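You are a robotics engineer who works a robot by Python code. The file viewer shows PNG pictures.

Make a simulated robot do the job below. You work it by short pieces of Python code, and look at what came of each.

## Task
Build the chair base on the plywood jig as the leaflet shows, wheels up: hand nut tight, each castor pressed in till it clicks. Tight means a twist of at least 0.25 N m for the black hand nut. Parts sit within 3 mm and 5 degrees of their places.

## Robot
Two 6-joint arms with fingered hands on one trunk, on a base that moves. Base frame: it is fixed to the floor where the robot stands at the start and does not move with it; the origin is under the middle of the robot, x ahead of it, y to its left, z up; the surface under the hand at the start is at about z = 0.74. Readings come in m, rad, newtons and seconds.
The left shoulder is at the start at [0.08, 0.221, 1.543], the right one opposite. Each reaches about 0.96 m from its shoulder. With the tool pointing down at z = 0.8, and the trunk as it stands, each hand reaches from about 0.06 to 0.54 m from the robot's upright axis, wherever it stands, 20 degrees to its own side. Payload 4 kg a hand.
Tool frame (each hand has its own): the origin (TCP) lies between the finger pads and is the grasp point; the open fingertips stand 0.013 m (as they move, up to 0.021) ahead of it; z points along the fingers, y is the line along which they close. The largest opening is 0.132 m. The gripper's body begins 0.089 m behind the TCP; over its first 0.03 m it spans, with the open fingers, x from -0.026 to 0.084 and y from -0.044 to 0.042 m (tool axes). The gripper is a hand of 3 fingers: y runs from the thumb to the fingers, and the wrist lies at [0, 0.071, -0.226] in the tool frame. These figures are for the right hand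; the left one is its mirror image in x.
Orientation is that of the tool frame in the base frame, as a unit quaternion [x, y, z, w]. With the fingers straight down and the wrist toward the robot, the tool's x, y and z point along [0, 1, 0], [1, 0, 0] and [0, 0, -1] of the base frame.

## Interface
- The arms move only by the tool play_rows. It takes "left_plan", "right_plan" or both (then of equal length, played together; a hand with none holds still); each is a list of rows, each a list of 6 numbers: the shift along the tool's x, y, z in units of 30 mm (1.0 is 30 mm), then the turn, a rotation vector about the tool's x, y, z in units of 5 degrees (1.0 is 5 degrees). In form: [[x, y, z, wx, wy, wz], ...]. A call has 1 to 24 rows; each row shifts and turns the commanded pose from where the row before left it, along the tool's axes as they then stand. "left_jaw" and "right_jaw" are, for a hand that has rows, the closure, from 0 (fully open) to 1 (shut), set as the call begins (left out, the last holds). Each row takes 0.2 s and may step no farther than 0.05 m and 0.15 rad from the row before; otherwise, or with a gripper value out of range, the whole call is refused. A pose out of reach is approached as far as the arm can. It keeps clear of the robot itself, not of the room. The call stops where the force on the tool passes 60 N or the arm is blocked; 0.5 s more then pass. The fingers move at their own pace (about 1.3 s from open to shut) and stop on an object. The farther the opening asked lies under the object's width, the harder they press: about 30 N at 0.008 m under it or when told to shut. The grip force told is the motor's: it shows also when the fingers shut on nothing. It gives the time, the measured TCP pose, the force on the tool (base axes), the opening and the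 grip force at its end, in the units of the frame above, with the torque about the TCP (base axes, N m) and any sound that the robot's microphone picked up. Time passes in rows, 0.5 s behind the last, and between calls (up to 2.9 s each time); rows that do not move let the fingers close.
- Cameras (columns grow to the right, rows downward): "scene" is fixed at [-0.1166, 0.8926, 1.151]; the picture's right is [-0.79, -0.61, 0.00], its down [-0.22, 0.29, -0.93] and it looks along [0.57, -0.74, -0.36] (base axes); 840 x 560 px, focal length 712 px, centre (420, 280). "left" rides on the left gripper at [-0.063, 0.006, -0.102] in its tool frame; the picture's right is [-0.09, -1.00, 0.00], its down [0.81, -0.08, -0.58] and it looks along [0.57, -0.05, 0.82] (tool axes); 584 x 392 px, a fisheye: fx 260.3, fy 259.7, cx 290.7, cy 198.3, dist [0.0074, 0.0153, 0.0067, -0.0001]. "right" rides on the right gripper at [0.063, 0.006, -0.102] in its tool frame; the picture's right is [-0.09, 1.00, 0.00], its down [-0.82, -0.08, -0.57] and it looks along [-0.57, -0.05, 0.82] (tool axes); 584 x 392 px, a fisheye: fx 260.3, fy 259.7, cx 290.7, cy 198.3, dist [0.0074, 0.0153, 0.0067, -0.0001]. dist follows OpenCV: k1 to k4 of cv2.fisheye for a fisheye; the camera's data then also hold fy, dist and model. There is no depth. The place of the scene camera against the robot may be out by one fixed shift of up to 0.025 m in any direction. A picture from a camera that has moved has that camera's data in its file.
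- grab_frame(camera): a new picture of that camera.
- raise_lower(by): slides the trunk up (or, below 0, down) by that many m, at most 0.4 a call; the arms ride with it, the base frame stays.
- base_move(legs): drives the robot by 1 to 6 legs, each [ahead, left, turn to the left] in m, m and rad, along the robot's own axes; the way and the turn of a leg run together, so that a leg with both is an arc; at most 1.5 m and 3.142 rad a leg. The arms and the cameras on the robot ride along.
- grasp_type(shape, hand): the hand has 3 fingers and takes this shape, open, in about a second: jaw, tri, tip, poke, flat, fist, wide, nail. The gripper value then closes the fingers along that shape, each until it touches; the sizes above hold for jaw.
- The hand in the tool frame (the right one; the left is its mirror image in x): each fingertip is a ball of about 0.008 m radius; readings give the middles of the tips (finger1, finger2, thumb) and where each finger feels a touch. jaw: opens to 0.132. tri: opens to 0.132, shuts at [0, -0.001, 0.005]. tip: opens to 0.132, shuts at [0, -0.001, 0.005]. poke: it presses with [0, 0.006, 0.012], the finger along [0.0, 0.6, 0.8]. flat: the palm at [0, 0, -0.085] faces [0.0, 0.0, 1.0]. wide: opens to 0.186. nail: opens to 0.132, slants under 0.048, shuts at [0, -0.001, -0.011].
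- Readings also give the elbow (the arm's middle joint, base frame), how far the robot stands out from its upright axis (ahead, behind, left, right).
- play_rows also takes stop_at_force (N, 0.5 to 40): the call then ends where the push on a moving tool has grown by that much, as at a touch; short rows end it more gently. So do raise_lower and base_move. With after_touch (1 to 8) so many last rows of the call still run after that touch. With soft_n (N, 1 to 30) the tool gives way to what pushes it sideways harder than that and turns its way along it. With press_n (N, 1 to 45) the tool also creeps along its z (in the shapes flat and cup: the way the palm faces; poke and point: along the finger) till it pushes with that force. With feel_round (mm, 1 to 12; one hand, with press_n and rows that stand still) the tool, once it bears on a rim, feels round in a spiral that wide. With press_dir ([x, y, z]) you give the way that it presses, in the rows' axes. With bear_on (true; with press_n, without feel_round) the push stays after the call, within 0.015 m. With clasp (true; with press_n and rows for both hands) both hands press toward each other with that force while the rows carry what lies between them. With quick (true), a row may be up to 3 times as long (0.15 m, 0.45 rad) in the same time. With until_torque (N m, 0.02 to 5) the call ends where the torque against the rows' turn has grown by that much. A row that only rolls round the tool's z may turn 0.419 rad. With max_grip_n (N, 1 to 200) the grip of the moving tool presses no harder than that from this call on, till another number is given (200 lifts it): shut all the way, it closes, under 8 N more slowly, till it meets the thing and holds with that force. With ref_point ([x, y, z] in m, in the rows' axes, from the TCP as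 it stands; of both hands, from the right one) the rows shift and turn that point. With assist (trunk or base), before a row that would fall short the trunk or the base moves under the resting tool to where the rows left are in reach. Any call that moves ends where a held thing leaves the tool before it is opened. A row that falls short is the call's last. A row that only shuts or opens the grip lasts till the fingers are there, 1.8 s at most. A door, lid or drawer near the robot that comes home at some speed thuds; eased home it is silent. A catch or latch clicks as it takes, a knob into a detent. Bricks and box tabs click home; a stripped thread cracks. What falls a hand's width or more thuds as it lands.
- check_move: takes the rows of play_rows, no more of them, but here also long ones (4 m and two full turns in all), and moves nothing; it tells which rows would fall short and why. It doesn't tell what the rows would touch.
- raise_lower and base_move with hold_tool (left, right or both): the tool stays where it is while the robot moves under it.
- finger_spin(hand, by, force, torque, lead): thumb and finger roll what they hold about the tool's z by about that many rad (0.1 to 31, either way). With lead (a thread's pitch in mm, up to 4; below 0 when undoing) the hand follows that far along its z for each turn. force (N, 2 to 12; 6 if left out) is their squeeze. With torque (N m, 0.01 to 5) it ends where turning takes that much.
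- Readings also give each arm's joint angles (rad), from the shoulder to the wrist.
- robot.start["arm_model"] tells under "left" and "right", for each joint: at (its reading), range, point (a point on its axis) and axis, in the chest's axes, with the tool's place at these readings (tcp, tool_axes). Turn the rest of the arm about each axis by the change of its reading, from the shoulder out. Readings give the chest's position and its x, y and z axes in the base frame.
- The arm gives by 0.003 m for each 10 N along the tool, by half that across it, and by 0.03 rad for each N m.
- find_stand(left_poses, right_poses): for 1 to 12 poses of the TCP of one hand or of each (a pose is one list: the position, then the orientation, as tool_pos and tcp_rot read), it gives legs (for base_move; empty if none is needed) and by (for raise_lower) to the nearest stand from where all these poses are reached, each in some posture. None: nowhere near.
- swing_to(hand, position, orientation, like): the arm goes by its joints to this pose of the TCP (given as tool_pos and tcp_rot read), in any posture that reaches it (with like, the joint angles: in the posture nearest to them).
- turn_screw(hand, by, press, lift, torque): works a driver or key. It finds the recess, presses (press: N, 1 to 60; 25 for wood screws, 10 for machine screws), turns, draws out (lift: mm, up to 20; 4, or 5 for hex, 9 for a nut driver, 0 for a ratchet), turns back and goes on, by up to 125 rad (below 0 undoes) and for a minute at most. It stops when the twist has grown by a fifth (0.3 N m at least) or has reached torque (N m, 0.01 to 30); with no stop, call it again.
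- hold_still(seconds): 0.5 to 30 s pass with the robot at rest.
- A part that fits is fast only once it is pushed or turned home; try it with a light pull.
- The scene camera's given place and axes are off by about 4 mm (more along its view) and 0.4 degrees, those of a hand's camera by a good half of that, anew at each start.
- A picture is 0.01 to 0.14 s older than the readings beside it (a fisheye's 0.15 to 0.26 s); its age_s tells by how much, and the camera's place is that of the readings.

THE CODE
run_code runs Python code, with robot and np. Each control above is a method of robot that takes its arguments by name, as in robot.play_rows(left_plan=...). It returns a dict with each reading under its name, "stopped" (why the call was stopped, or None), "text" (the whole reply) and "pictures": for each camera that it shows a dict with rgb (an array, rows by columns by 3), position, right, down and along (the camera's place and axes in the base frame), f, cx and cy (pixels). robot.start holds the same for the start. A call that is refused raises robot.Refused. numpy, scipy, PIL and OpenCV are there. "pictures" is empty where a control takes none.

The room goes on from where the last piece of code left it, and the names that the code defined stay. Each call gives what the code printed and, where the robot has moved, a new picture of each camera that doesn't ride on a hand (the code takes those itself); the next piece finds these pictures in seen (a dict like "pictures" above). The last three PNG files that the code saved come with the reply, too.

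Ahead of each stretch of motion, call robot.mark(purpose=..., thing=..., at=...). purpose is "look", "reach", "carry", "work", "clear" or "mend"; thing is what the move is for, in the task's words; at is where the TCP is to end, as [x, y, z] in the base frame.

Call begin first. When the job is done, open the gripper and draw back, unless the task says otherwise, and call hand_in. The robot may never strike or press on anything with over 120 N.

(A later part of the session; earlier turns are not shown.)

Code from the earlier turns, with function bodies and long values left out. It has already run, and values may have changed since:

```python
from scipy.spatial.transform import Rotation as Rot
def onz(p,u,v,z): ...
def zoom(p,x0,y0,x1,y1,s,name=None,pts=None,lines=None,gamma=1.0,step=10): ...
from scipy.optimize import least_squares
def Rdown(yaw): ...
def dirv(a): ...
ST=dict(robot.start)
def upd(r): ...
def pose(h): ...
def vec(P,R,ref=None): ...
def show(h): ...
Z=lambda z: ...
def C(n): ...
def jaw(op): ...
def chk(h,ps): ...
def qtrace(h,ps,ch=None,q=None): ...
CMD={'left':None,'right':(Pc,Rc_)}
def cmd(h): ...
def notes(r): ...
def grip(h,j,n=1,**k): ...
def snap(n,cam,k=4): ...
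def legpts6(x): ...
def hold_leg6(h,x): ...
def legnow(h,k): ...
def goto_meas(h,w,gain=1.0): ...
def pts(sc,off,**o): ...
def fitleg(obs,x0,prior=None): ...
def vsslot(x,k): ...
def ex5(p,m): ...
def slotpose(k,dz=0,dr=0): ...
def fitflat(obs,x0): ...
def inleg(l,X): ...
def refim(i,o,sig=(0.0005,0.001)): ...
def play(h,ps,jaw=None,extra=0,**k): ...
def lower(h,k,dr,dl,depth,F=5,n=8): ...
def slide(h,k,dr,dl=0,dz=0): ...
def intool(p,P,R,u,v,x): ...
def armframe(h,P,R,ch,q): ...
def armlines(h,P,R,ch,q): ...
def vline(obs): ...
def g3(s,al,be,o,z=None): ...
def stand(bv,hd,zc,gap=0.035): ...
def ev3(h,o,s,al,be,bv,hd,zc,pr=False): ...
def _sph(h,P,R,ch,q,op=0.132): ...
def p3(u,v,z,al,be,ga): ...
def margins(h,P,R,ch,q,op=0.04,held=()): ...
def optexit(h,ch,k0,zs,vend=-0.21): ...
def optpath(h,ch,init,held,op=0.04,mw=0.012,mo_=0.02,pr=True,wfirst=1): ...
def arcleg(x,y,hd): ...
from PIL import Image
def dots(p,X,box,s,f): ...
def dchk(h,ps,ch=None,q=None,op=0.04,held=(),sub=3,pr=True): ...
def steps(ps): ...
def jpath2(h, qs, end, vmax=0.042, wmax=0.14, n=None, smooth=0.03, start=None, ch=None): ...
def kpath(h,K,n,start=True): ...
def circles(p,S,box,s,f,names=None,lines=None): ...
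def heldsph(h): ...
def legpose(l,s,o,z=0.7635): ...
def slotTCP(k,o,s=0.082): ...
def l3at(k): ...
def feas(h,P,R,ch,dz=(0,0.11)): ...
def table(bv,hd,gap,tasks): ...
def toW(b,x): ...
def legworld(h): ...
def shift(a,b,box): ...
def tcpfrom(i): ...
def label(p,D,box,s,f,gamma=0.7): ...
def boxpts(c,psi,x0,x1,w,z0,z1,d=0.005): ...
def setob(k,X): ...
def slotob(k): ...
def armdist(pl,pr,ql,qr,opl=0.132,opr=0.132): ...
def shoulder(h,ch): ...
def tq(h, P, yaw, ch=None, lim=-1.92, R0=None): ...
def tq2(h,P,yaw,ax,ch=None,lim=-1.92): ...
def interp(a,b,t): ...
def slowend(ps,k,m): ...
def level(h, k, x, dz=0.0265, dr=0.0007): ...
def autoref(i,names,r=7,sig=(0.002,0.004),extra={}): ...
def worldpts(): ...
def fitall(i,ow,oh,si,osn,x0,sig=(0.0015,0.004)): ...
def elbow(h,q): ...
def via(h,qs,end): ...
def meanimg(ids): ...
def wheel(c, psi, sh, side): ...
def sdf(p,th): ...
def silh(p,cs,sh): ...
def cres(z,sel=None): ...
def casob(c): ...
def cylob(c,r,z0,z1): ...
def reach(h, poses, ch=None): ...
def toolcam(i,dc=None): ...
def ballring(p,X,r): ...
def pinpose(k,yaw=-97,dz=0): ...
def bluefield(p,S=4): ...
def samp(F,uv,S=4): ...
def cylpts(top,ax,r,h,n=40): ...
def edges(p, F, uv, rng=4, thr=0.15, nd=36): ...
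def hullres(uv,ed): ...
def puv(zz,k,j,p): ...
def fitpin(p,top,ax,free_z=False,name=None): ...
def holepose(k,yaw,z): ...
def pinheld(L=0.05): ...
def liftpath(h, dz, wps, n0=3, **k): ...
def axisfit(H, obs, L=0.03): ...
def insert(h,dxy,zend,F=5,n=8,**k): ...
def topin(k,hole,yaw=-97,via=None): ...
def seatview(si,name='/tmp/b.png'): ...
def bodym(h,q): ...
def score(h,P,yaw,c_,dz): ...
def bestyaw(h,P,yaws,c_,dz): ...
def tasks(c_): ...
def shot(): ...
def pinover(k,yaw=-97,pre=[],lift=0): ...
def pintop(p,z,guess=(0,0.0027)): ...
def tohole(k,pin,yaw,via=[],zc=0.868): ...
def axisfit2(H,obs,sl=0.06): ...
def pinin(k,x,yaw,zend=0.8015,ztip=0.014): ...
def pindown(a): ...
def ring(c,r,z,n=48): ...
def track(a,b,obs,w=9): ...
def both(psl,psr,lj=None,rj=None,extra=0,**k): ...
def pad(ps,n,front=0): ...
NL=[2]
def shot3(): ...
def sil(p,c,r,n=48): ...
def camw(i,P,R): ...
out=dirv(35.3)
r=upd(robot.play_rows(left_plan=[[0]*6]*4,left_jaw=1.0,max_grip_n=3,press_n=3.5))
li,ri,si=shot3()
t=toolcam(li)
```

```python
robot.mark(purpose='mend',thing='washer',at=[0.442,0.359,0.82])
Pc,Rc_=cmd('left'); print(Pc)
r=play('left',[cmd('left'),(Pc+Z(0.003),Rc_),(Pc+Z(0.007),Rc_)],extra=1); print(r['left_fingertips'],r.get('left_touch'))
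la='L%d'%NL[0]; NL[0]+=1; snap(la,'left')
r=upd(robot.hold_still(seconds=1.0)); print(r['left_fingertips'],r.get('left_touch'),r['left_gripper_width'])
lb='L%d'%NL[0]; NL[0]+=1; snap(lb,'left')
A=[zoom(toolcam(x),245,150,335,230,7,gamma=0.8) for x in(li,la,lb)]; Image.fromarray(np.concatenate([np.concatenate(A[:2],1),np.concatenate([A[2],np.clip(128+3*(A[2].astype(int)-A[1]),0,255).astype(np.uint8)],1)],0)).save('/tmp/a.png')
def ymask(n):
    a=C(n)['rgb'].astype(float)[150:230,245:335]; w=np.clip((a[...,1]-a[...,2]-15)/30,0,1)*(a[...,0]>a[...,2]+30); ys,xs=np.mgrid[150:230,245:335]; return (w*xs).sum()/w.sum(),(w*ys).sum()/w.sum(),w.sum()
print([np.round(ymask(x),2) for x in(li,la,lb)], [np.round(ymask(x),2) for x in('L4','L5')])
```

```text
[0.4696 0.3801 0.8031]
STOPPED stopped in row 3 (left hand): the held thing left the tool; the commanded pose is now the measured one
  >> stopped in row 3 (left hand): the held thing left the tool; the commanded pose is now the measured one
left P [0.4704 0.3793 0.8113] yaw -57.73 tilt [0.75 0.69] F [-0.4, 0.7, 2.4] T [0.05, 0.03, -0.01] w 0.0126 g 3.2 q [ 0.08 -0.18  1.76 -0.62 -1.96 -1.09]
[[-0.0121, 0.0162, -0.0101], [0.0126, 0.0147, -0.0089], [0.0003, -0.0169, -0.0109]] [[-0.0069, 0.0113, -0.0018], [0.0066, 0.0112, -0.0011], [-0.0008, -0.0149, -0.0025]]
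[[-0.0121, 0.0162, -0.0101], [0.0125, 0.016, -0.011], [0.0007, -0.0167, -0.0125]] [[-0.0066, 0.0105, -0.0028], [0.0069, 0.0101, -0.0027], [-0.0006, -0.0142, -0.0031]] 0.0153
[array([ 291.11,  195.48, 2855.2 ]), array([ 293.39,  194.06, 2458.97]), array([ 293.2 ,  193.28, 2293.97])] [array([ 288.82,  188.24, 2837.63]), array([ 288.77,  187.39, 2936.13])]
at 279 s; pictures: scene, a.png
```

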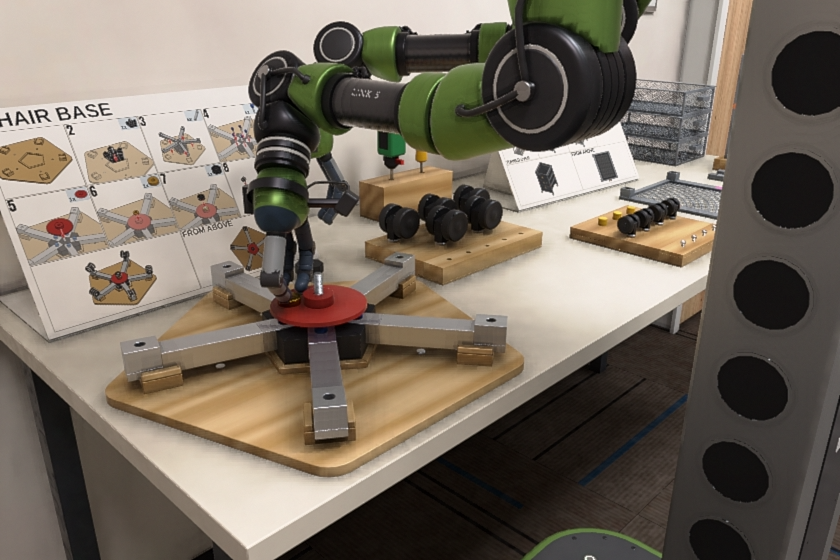

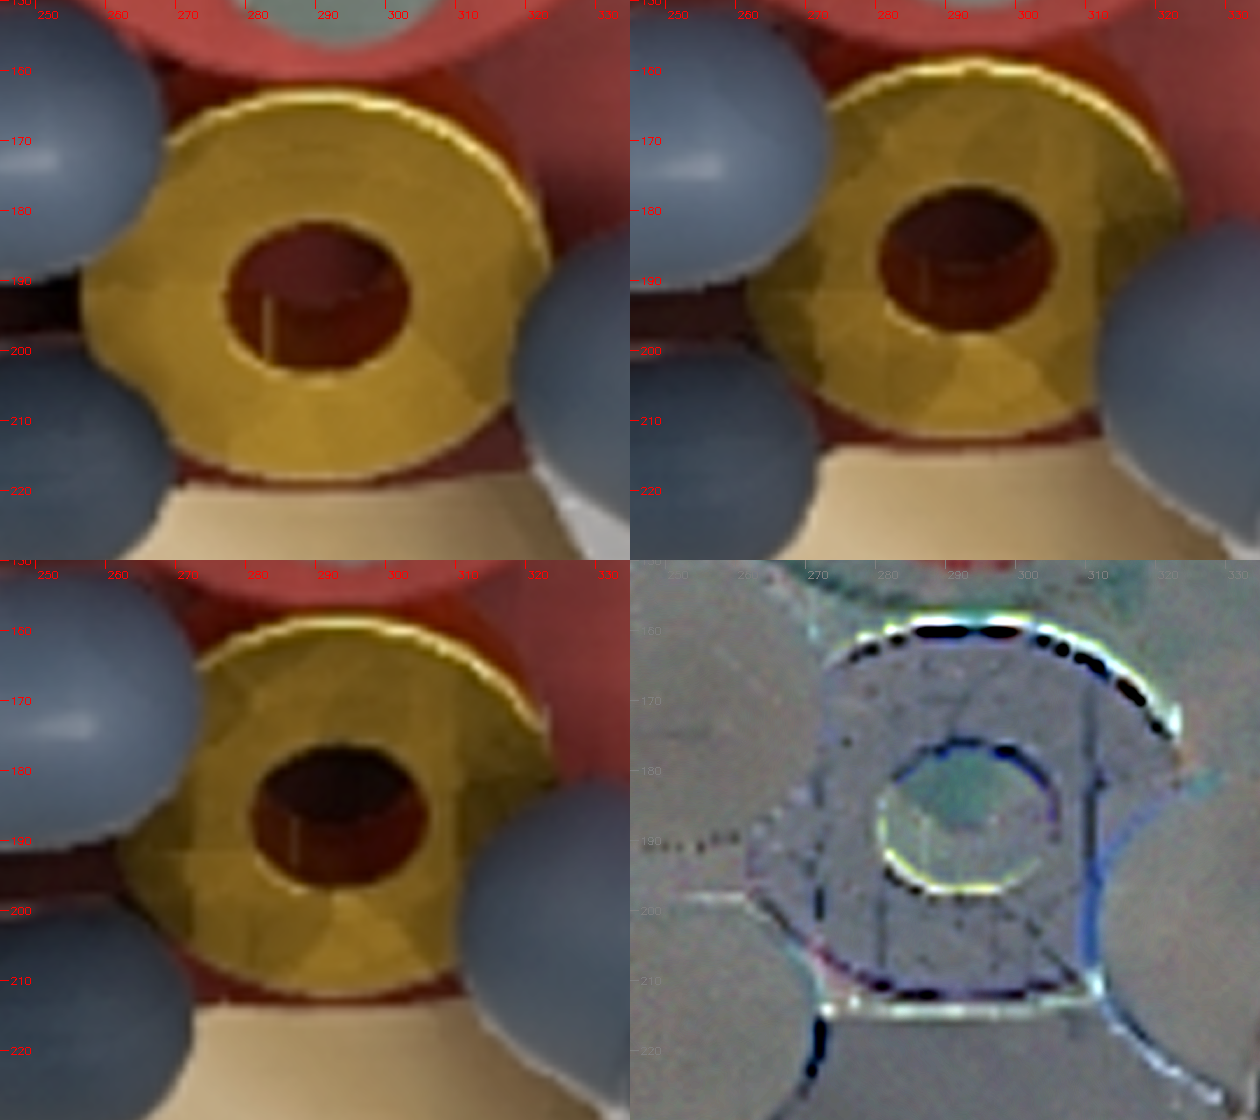

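```python
Pc,Rc_=cmd('left'); print(Pc, vec(Pc,Rc_))
T2=np.array([0.4697,0.3804,0.8050])
ps=[cmd('left'),cmd('left'),(np.r_[T2[:2],0.8085],Rc_),(np.r_[T2[:2],0.806],Rc_),(T2,Rc_)]
r=play('left',ps,jaw=jaw(0.031),extra=1,max_grip_n=6); print(r['left_fingertips'],r.get('left_touch'))
r=upd(robot.hold_still(seconds=0.5)); print(r.get('left_mean force'),r['left_force'],r['left_torque'],r.get('left_touch'))
li,ri,si=shot3()
t=toolcam(li); zoom(t,220,130,370,240,8,'/tmp/a.png',gamma=0.8)
```

```text
[0.4691 0.38   0.8092] [  0.4691   0.38     0.8092 -57.6045   0.7442   0.5796]
left P [0.4714 0.3803 0.8069] yaw -57.73 tilt [0.64 0.66] F [0.0, 0.8, -0.2] T [0.02, -0.02, 0.02] w 0.0308 g 0.1 q [ 0.08 -0.18  1.74 -0.62 -1.95 -1.09]
  meas-cmd mm [ 1.7 -0.1  1.9] deg [-0.13 -0.1   0.08]
  joint err mrad [ 0.9  4.4  1.7 -0.9 -4.3 -7.4] last moves [  1.   3. -15.   2.  11.   6.]
[[-0.0121, 0.0242, -0.01], [0.0116, 0.0244, -0.0101], [-0.0001, -0.0237, -0.0116]] None
[0.35, 0.03, 0.0] [0.0, 0.4, -0.4] [-0.01, -0.01, -0.02] None
at 282 s; pictures: scene, a.png
```

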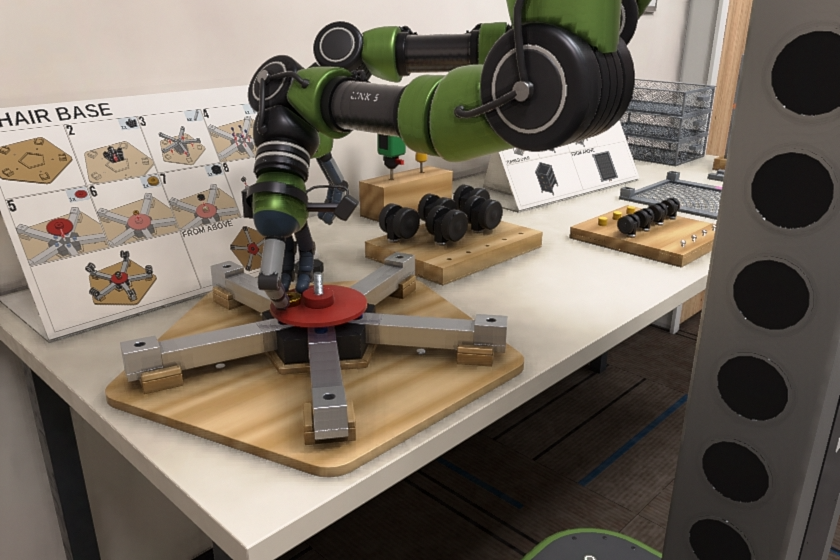

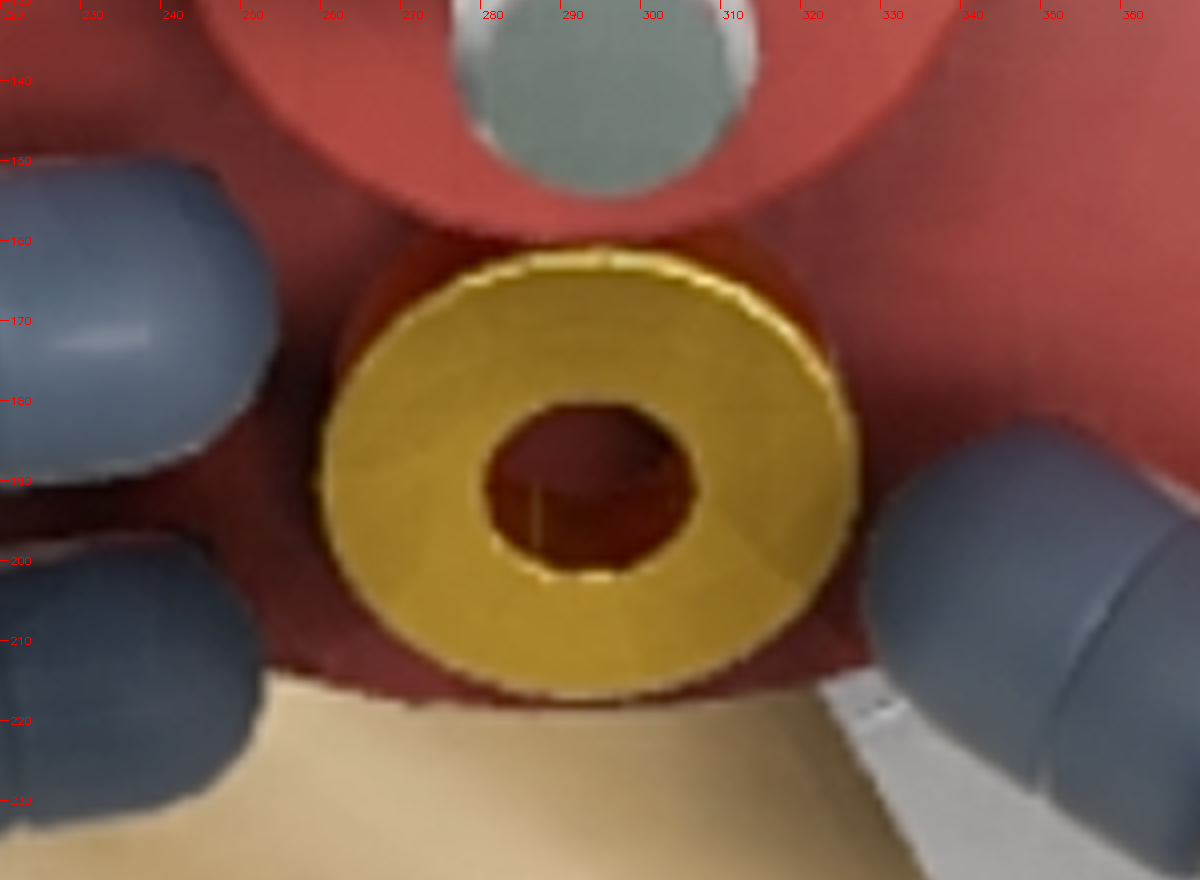

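```python
Pc,Rc_=cmd('left')
T3=Pc-0.0016*dirv(-57.6)+0.0003*out-Z(0.0015)
r=play('left',[cmd('left'),(T3,Rc_)],extra=1); print(r.get('left_touch'))
r=grip('left',1.0,n=4,max_grip_n=6)
li,ri,si=shot3()
t=toolcam(li); zoom(t,220,130,370,240,8,'/tmp/a.png',gamma=0.8); print(np.round(ymask(li),2))
```

```text
left P [0.4706 0.3822 0.805 ] yaw -57.73 tilt [0.64 0.66] F [0.0, -0.2, 2.4] T [0.01, -0.03, 0.02] w 0.0309 g 0.1 q [ 0.09 -0.18  1.74 -0.62 -1.94 -1.09]
  meas-cmd mm [1.5 0.3 1.5] deg [-0.13 -0.1   0.08]
  joint err mrad [ 2.1  3.9  0.9 -1.  -2.6 -7.6] last moves [ 5. -1. -3. -1.  6. -1.]
[[-0.0098, 0.0199, -0.0017], [0.0141, 0.0188, -0.0023], [0.0031, -0.0228, -0.0025]]
left P [0.4701 0.3811 0.8053] yaw -57.73 tilt [0.64 0.66] F [0.2, 0.4, 2.7] T [0.01, 0.02, 0.02] w 0.0195 g 5.0 q [ 0.09 -0.18  1.74 -0.62 -1.94 -1.09]
  tips [[-0.0119, 0.0182, -0.01], [0.0116, 0.015, -0.011], [0.0005, -0.0195, -0.0122]] touch [[-0.0091, 0.0121, -0.0074], [0.0083, 0.0099, -0.0083], [-0.0009, -0.0142, -0.0076]]
[ 290.5   194.57 2777.87]
at 283 s; pictures: scene, a.png
```

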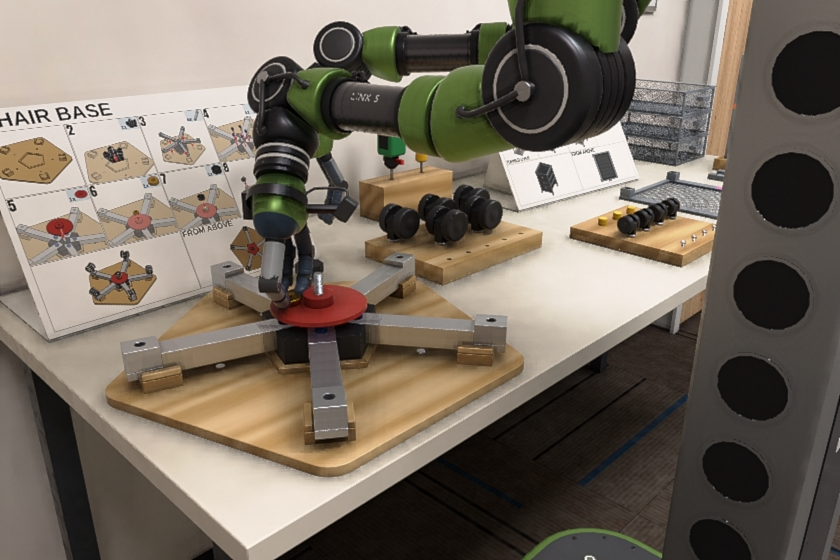

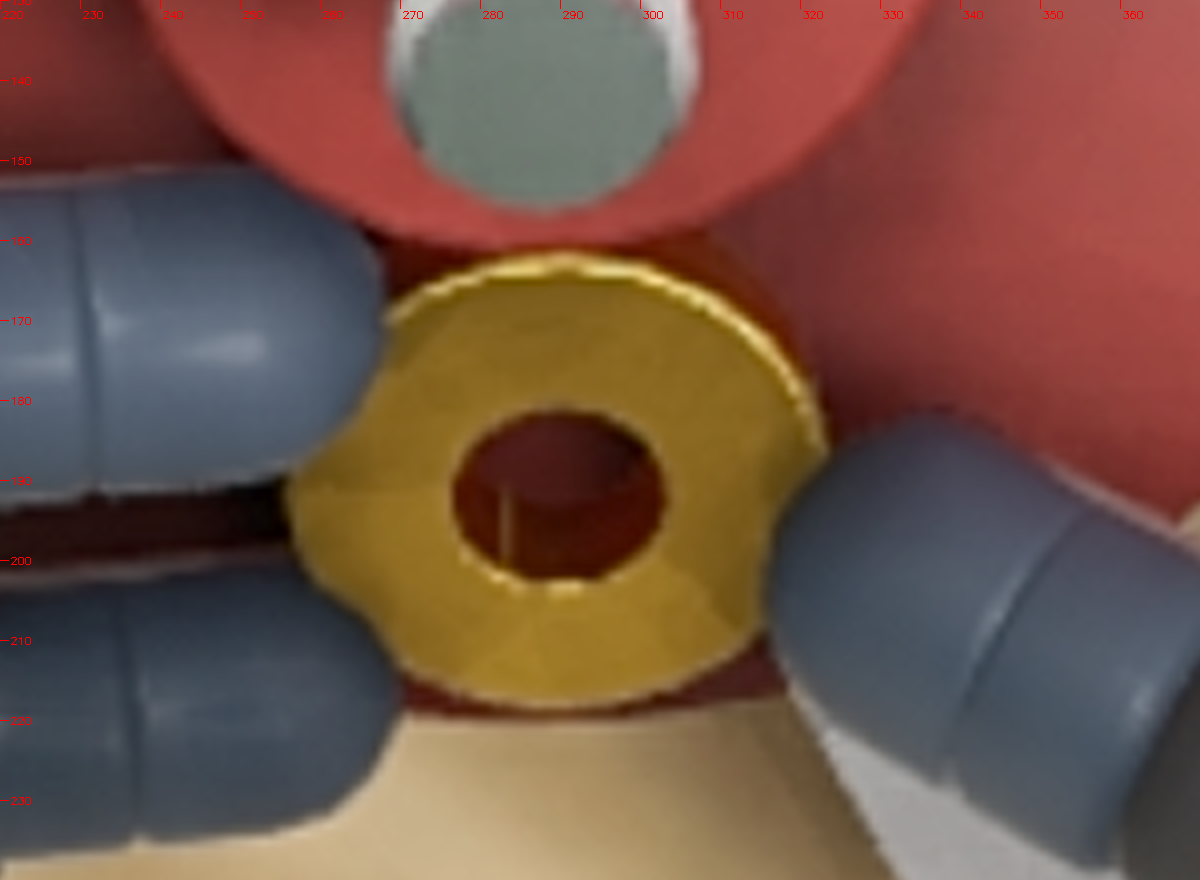

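```python
t=toolcam(li)
wc=onz(t,289.9,191.9,-0.009); sc_=onz(t,287.6,142.5,-0.0402); print('washer',wc,'stud',sc_)
P,R=pose('left'); Sw=P+R@sc_; Ww=P+R@wc; print(Sw,Ww)
Rz=Rdown(-57.6); d=Rz.T@(Ww-Sw); print(d)
mv=Rz@np.array([0.040-d[0],-0.0305-d[1],0]); print(mv)
Pc,Rc_=cmd('left')
ps=[cmd('left'),(Pc+Z(0.0015),Rc_)]+[(Pc+Z(0.002)+mv*f,Rc_) for f in(0.12,0.35,0.62,0.85,1)]
print(qtrace('left',ps).round(2)); chk('left',ps)
```

```text
washer [-0.0008 -0.     -0.009 ] stud [-0.0367  0.0039 -0.0402]
[0.4416 0.3578 0.8456] [0.4695 0.3806 0.8143]
[ 0.0358 -0.0043  0.0313]
[-0.0105  0.0244  0.    ]
[[ 0.09 -0.18  1.73 -0.62 -1.94 -1.09]
 [ 0.09 -0.18  1.74 -0.62 -1.94 -1.09]
 [ 0.1  -0.18  1.74 -0.62 -1.94 -1.1 ]
 [ 0.12 -0.19  1.75 -0.63 -1.93 -1.11]
 [ 0.14 -0.19  1.75 -0.63 -1.91 -1.13]
 [ 0.16 -0.2   1.76 -0.64 -1.9  -1.15]
 [ 0.17 -0.2   1.76 -0.64 -1.89 -1.16]]
every row is in reach
at 283 s; pictures: scene
```

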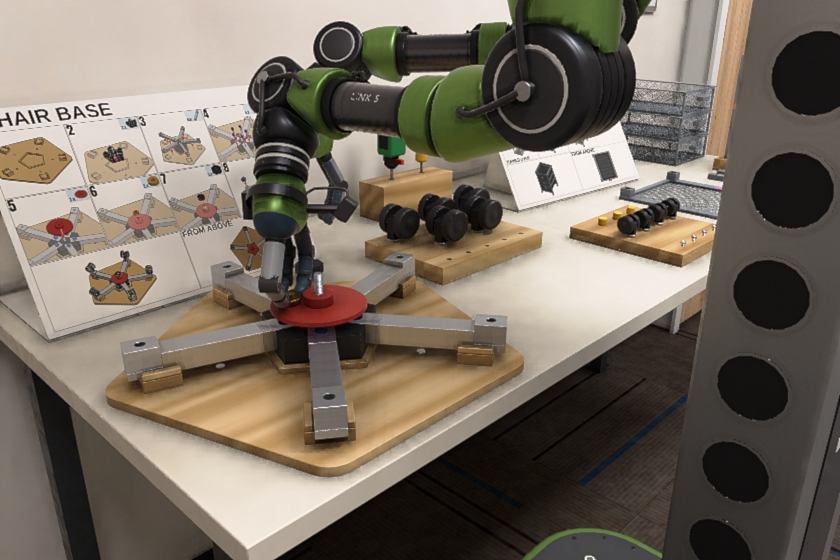

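```python
rim=onz(t,290,219.7,-0.0021); print('plate radius',np.linalg.norm((P+R@rim-Sw)[:2]))
assert np.linalg.norm((P+R@rim-Sw)[:2])>0.0545
mx,my=0.0405-d[0],-0.0295-d[1]
ps=[cmd('left'),(Pc+Z(0.0012),Rc_)]+[(Pc+Z(0.0018)+Rz@np.array([mx*a,my*b,0]),Rc_) for a,b in((0.6,0.08),(1,0.3),(1,0.58),(1,0.84),(1,1))]+[(Pc+Z(0.0006)+Rz@np.array([mx,my,0]),Rc_)]
robot.mark(purpose='mend',thing='washer',at=ps[-1][0].round(4).tolist())
r=play('left',ps,extra=1); print(r['left_fingertips'],r.get('left_touch'))
li,ri,si=shot3()
t=toolcam(li); zoom(t,180,80,400,250,5.5,'/tmp/a.png',gamma=0.8); zoom(C(si),240,250,360,330,10,'/tmp/b.png',gamma=0.8)
```

```text
plate radius 0.0574555402579453
left P [0.4599 0.4055 0.8066] yaw -57.73 tilt [0.72 0.8 ] F [0.7, 0.3, 2.2] T [0.02, 0.0, -0.02] w 0.0184 g 5.6 q [ 0.16 -0.21  1.77 -0.64 -1.9  -1.16]
  meas-cmd mm [ 0.4 -0.2  2.5] deg [-0.13 -0.02  0.23]
  joint err mrad [-0.8  2.2  5.  -2.4 -8.1 -8.2] last moves [ 30. -14.   9.  -8.  22. -22.]
[[-0.0119, 0.0182, -0.01], [0.0116, 0.015, -0.011], [-0.0004, -0.0179, -0.0128]] [[-0.0072, 0.0129, -0.0055], [0.0071, 0.0093, -0.0066], [-0.002, -0.0129, -0.0071]]
at 286 s; pictures: scene, a.png, b.png
```

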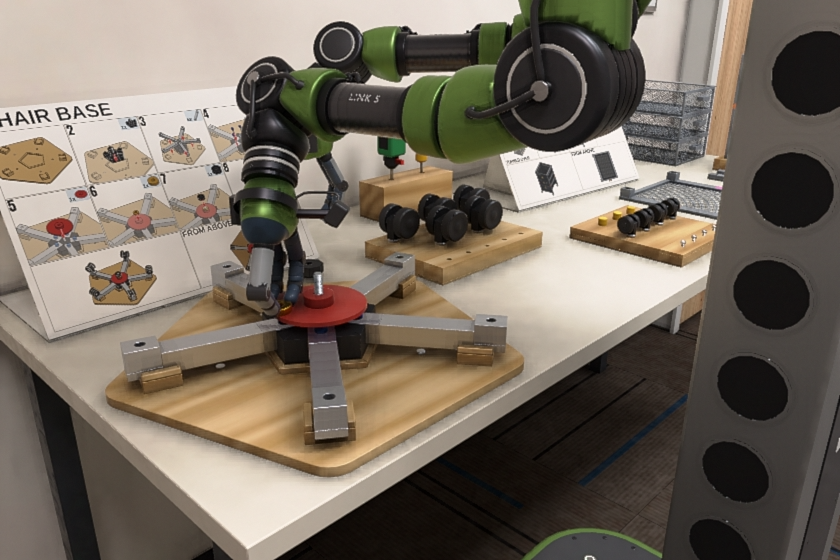

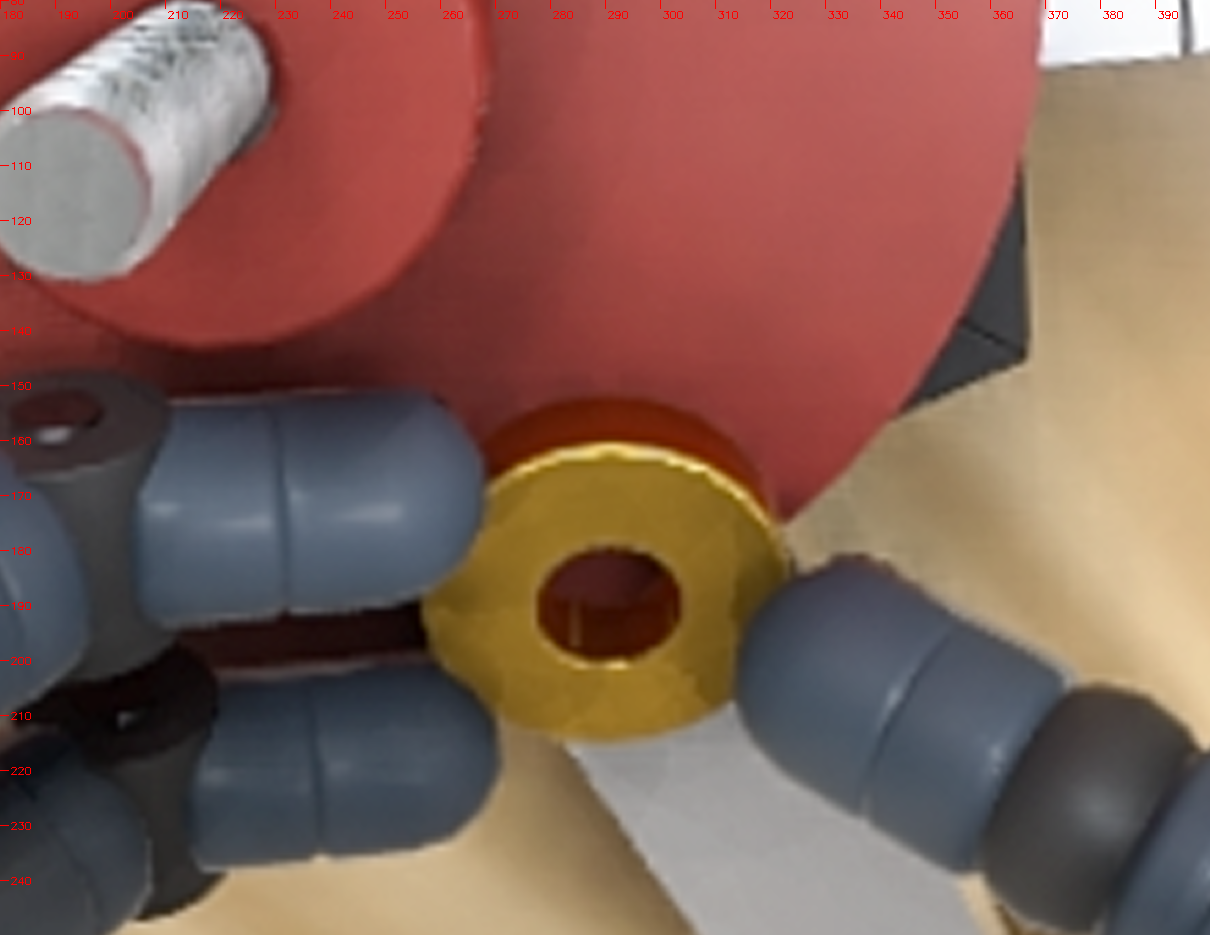

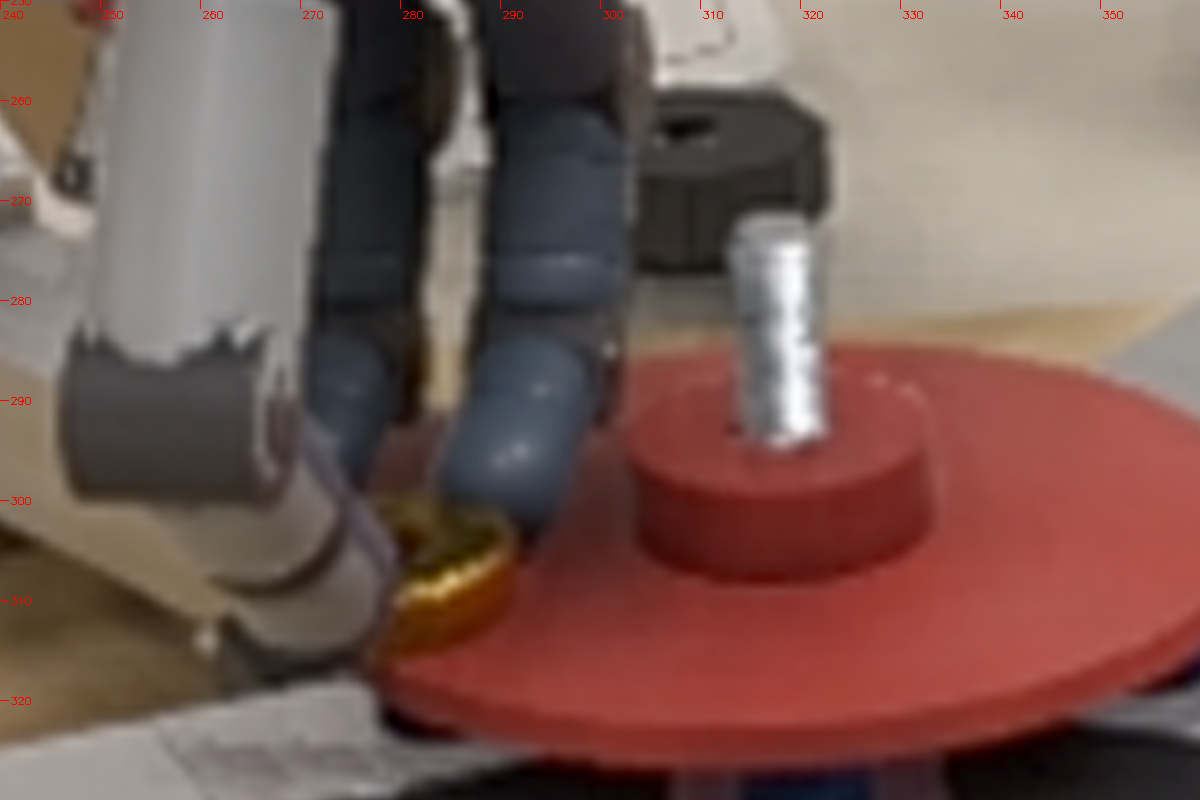

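```python
P,R=pose('left'); t=toolcam(li)
rim=np.array([onz(t,*u,-0.0008) for u in((369,90),(366,108),(355.5,135),(343,155),(322,175))]); wc=onz(t,290.7,190.2,-0.0078)
f=least_squares(lambda c:np.linalg.norm(rim[:,:2]-c,axis=1)-0.0574,[-0.04,0.03]); print('plate centre',f.x,f.fun.round(4),'washer',wc,'r',np.linalg.norm(wc[:2]-f.x),'nail corner r',np.linalg.norm(np.array([-0.005,-0.017])-f.x))
Pc,Rc_=cmd('left'); piv=np.array([0,0.018,-0.002]); Wpv=Pc+Rc_@piv
def tl(a,dy,dz):
    Rn=Rc_@Rot.from_euler('x',-a,degrees=True).as_matrix(); return (Wpv+dy*dirv(-57.6)+Z(dz)-Rn@piv,Rn)
ps=[cmd('left'),cmd('left'),tl(2.5,0.0003,0.0003),tl(6,0.0008,0.0003),tl(7.5,0.001,0.0002)]
print(qtrace('left',ps).round(2)); assert chk('left',ps) and np.linalg.norm(wc[:2]-f.x)<0.053
r=play('left',ps,jaw=jaw(0.031),extra=2); print(r['left_fingertips'],r.get('left_touch'))
li,ri,si=shot3()
t=toolcam(li); zoom(t,180,80,400,250,5.5,'/tmp/a.png',gamma=0.8); zoom(C(si),240,250,360,330,10,'/tmp/b.png',gamma=0.8)
```

```text
plate centre [-0.0422  0.0301] [-0.0001  0.      0.0001  0.0002 -0.0002] washer [-0.0009 -0.0004 -0.0078] r 0.05133120240729951 nail corner r 0.06000145586294062
[[ 0.17 -0.2   1.76 -0.64 -1.89 -1.15]
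 [ 0.17 -0.2   1.76 -0.64 -1.89 -1.15]
 [ 0.19 -0.21  1.77 -0.61 -1.86 -1.17]
 [ 0.23 -0.23  1.8  -0.56 -1.82 -1.19]
 [ 0.25 -0.24  1.8  -0.54 -1.8  -1.2 ]]
every row is in reach
left P [0.4604 0.4036 0.8035] yaw -57.67 tilt [-5.69 -3.44] F [-0.4, 0.1, 0.2] T [0.01, -0.01, -0.02] w 0.0316 g 0.0 q [ 0.25 -0.24  1.82 -0.54 -1.81 -1.2 ]
  meas-cmd mm [ 0.1 -0.9  1.5] deg [-0.07 -0.1   0.  ]
  joint err mrad [-2.  -0.5  5.1  1.2 -4.4 -1.8] last moves [ 85. -36.  48. 103.  88. -46.]
[[-0.012, 0.0236, -0.0115], [0.0121, 0.0224, -0.0109], [-0.0005, -0.026, -0.0116]] None
at 288 s; pictures: scene, a.png, b.png
```

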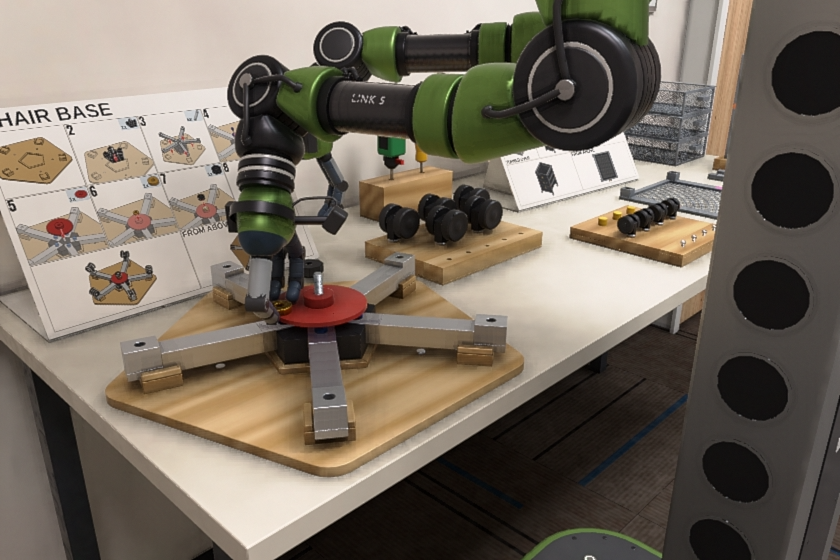

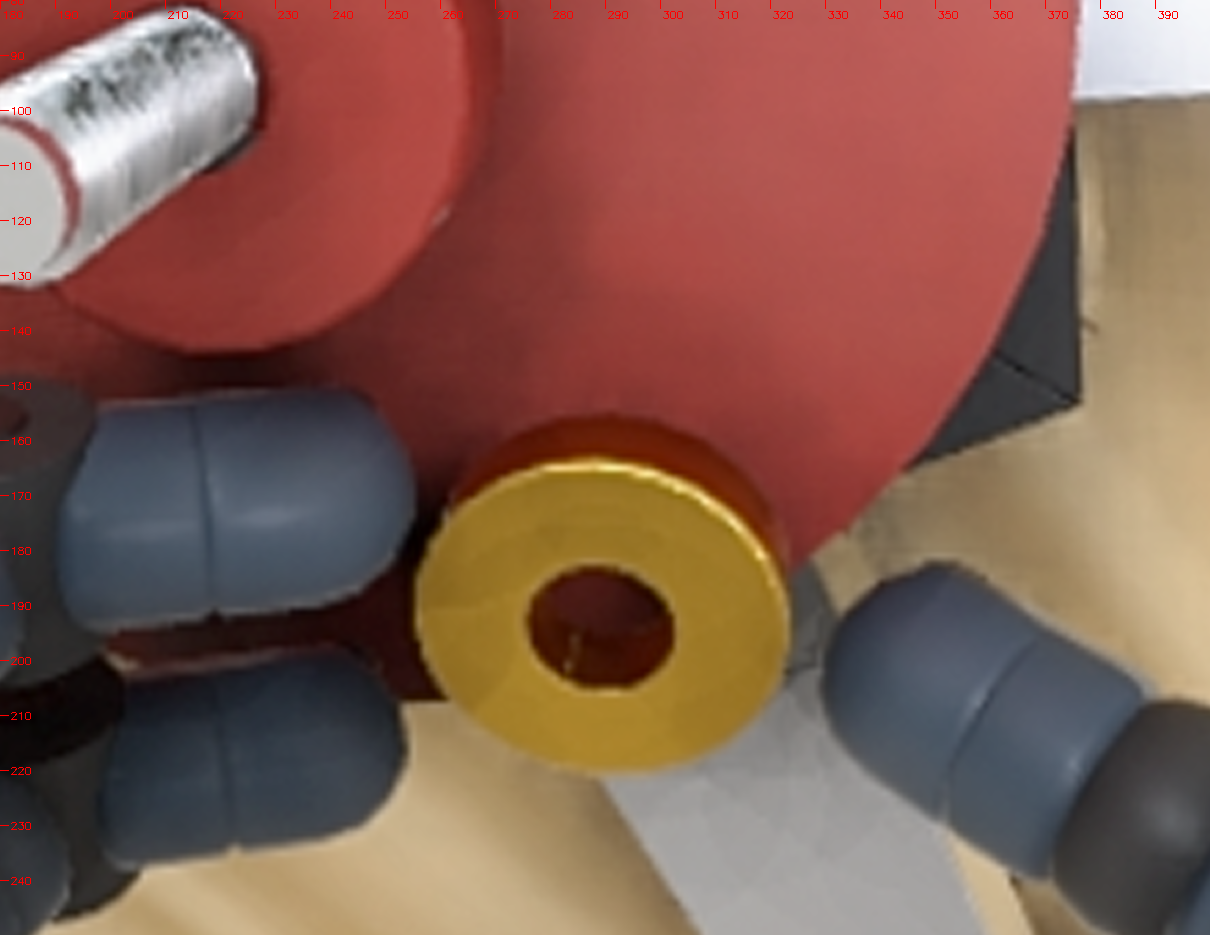

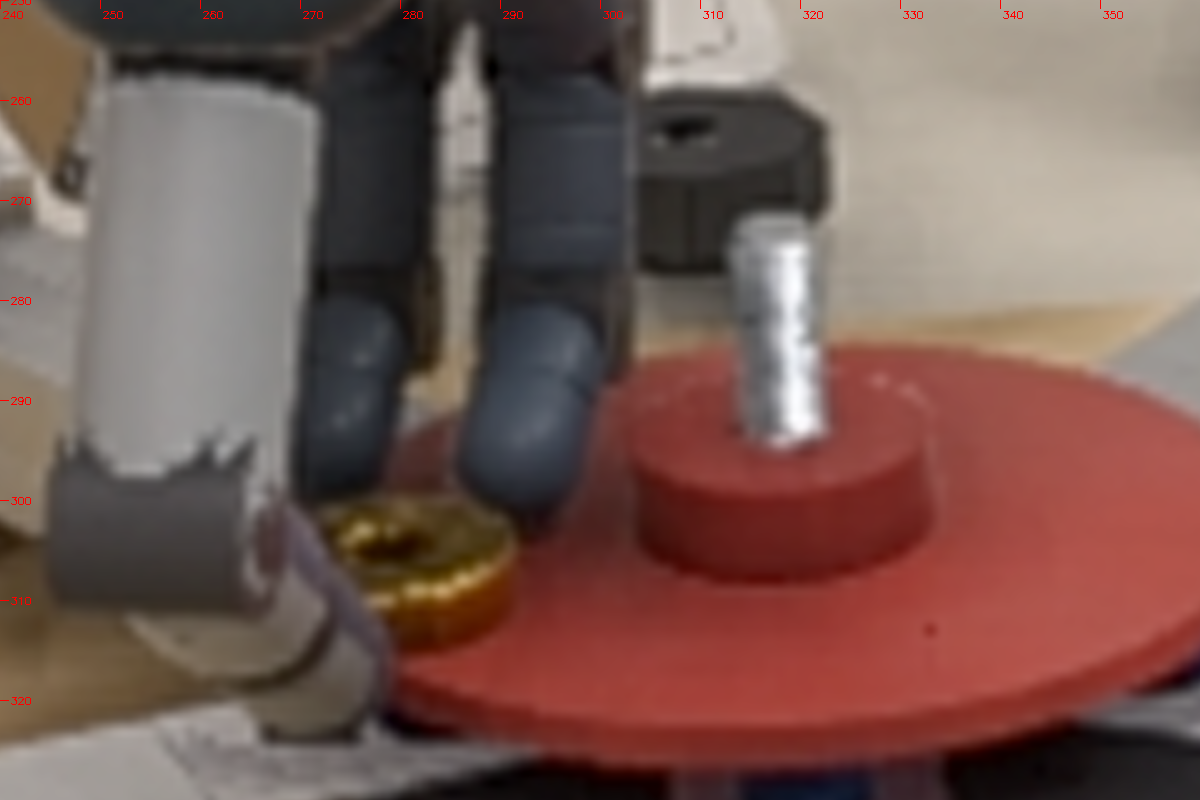

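```python
Pc,Rc_=cmd('left')
r=play('left',[cmd('left'),(Pc-Z(0.001),Rc_)],extra=0); print(r.get('left_touch'))
r=grip('left',1.0,n=4,max_grip_n=5)
li,ri,si=shot3()
t=toolcam(li); zoom(t,220,130,370,240,8,'/tmp/a.png',gamma=0.8); print(np.round(ymask(li),2)); zoom(C(si),240,250,360,330,10,'/tmp/b.png',gamma=0.8)
```

```text
left P [0.461  0.4036 0.8038] yaw -57.67 tilt [-5.69 -3.44] F [0.9, -0.5, 0.7] T [0.01, -0.02, 0.01] w 0.0316 g 0.0 q [ 0.25 -0.24  1.81 -0.54 -1.81 -1.2 ]
  meas-cmd mm [ 0.7 -0.9  2.8] deg [-0.07 -0.1   0.  ]
  joint err mrad [-2.3  0.7  7.9  0.8 -8.  -3.7] last moves [-0.  0. -3.  0.  2.  2.]
None
left P [0.4603 0.4052 0.8028] yaw -57.67 tilt [-5.58 -3.41] F [-0.1, -0.3, 0.8] T [0.02, -0.04, 0.0] w 0.0195 g 4.4 q [ 0.25 -0.24  1.81 -0.54 -1.8  -1.2 ]
  tips [[-0.0119, 0.0196, -0.0116], [0.0121, 0.016, -0.0107], [0.0002, -0.0181, -0.0116]] touch [[-0.0101, 0.013, -0.0111], [0.0076, 0.0106, -0.0108], [-0.0019, -0.012, -0.0117]]
[ 289.18  193.14 2693.33]
at 290 s; pictures: scene, a.png, b.png
```

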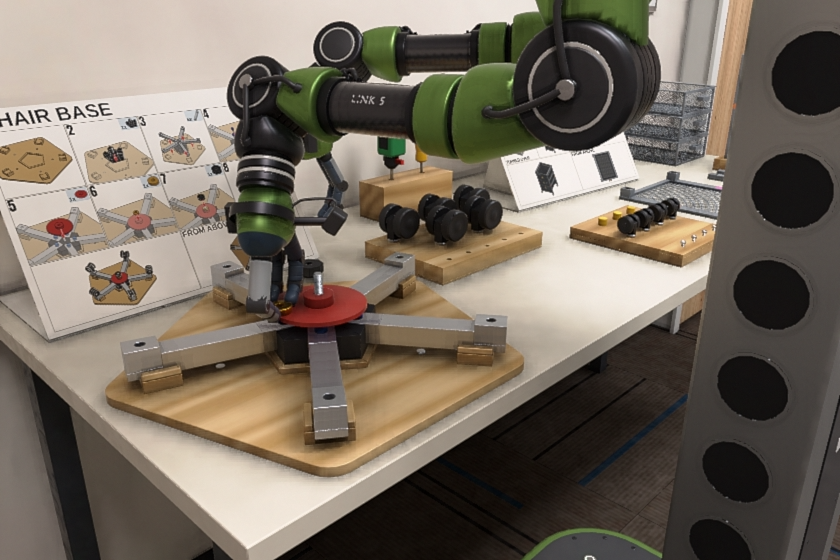

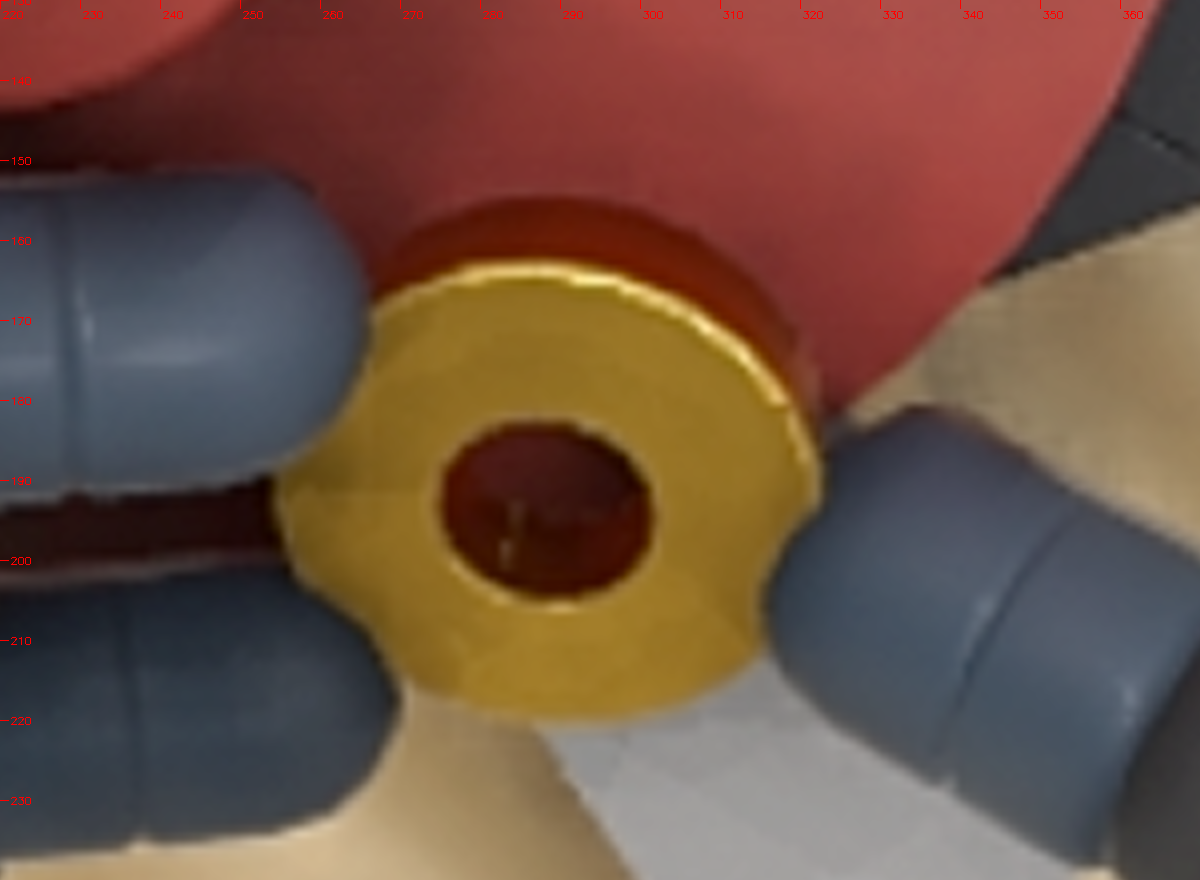

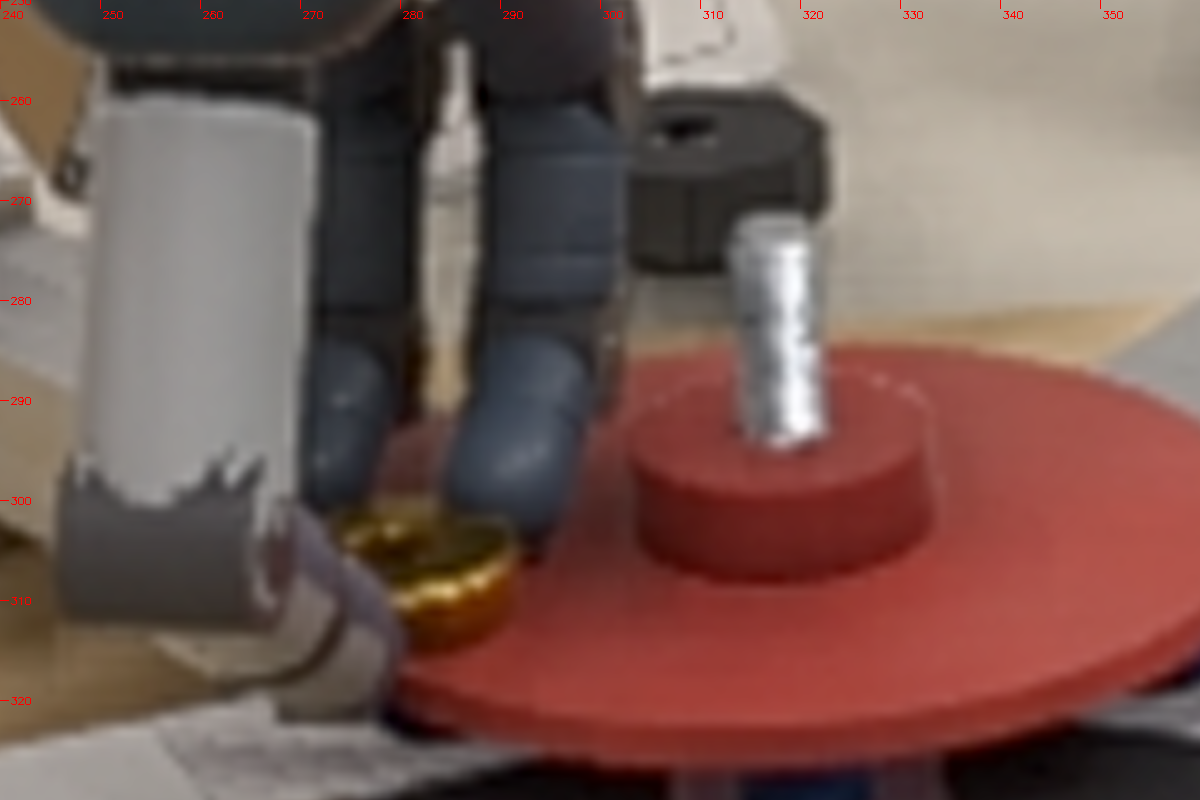

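```python
Pc,Rc_=cmd('left'); l0=li
robot.mark(purpose='carry',thing='washer',at=[0.442,0.359,0.82])
o_=0.001*dirv(70)
r=play('left',[cmd('left'),(Pc+Z(0.004)+o_,Rc_),(Pc+Z(0.010)+o_,Rc_)],extra=2); print(r['left_fingertips'],r.get('left_touch'))
li,ri,si=shot3()
A=[zoom(toolcam(x),240,145,335,230,6.5,gamma=0.8) for x in(l0,li)]; Image.fromarray(np.concatenate(A,1)).save('/tmp/a.png'); zoom(C(si),240,250,360,330,10,'/tmp/b.png',gamma=0.8)
```

```text
left P [0.4621 0.4059 0.8108] yaw -57.67 tilt [-5.58 -3.41] F [0.2, 1.5, -0.2] T [-0.01, 0.01, 0.01] w 0.0195 g 5.0 q [ 0.25 -0.25  1.84 -0.54 -1.83 -1.22]
  meas-cmd mm [ 1.5  0.4 -0.2] deg [-0.07  0.01  0.03]
  joint err mrad [ 0.4  4.2 -4.1 -0.7  0.4 -1.7] last moves [  3.  -1.  30.  -4. -23. -18.]
[[-0.0119, 0.0196, -0.0116], [0.0121, 0.016, -0.0107], [0.0002, -0.0181, -0.0116]] [[-0.0108, 0.0133, -0.0107], [0.008, 0.0103, -0.0112], [-0.0031, -0.0128, -0.0113]]
at 291 s; pictures: scene, a.png, b.png
```

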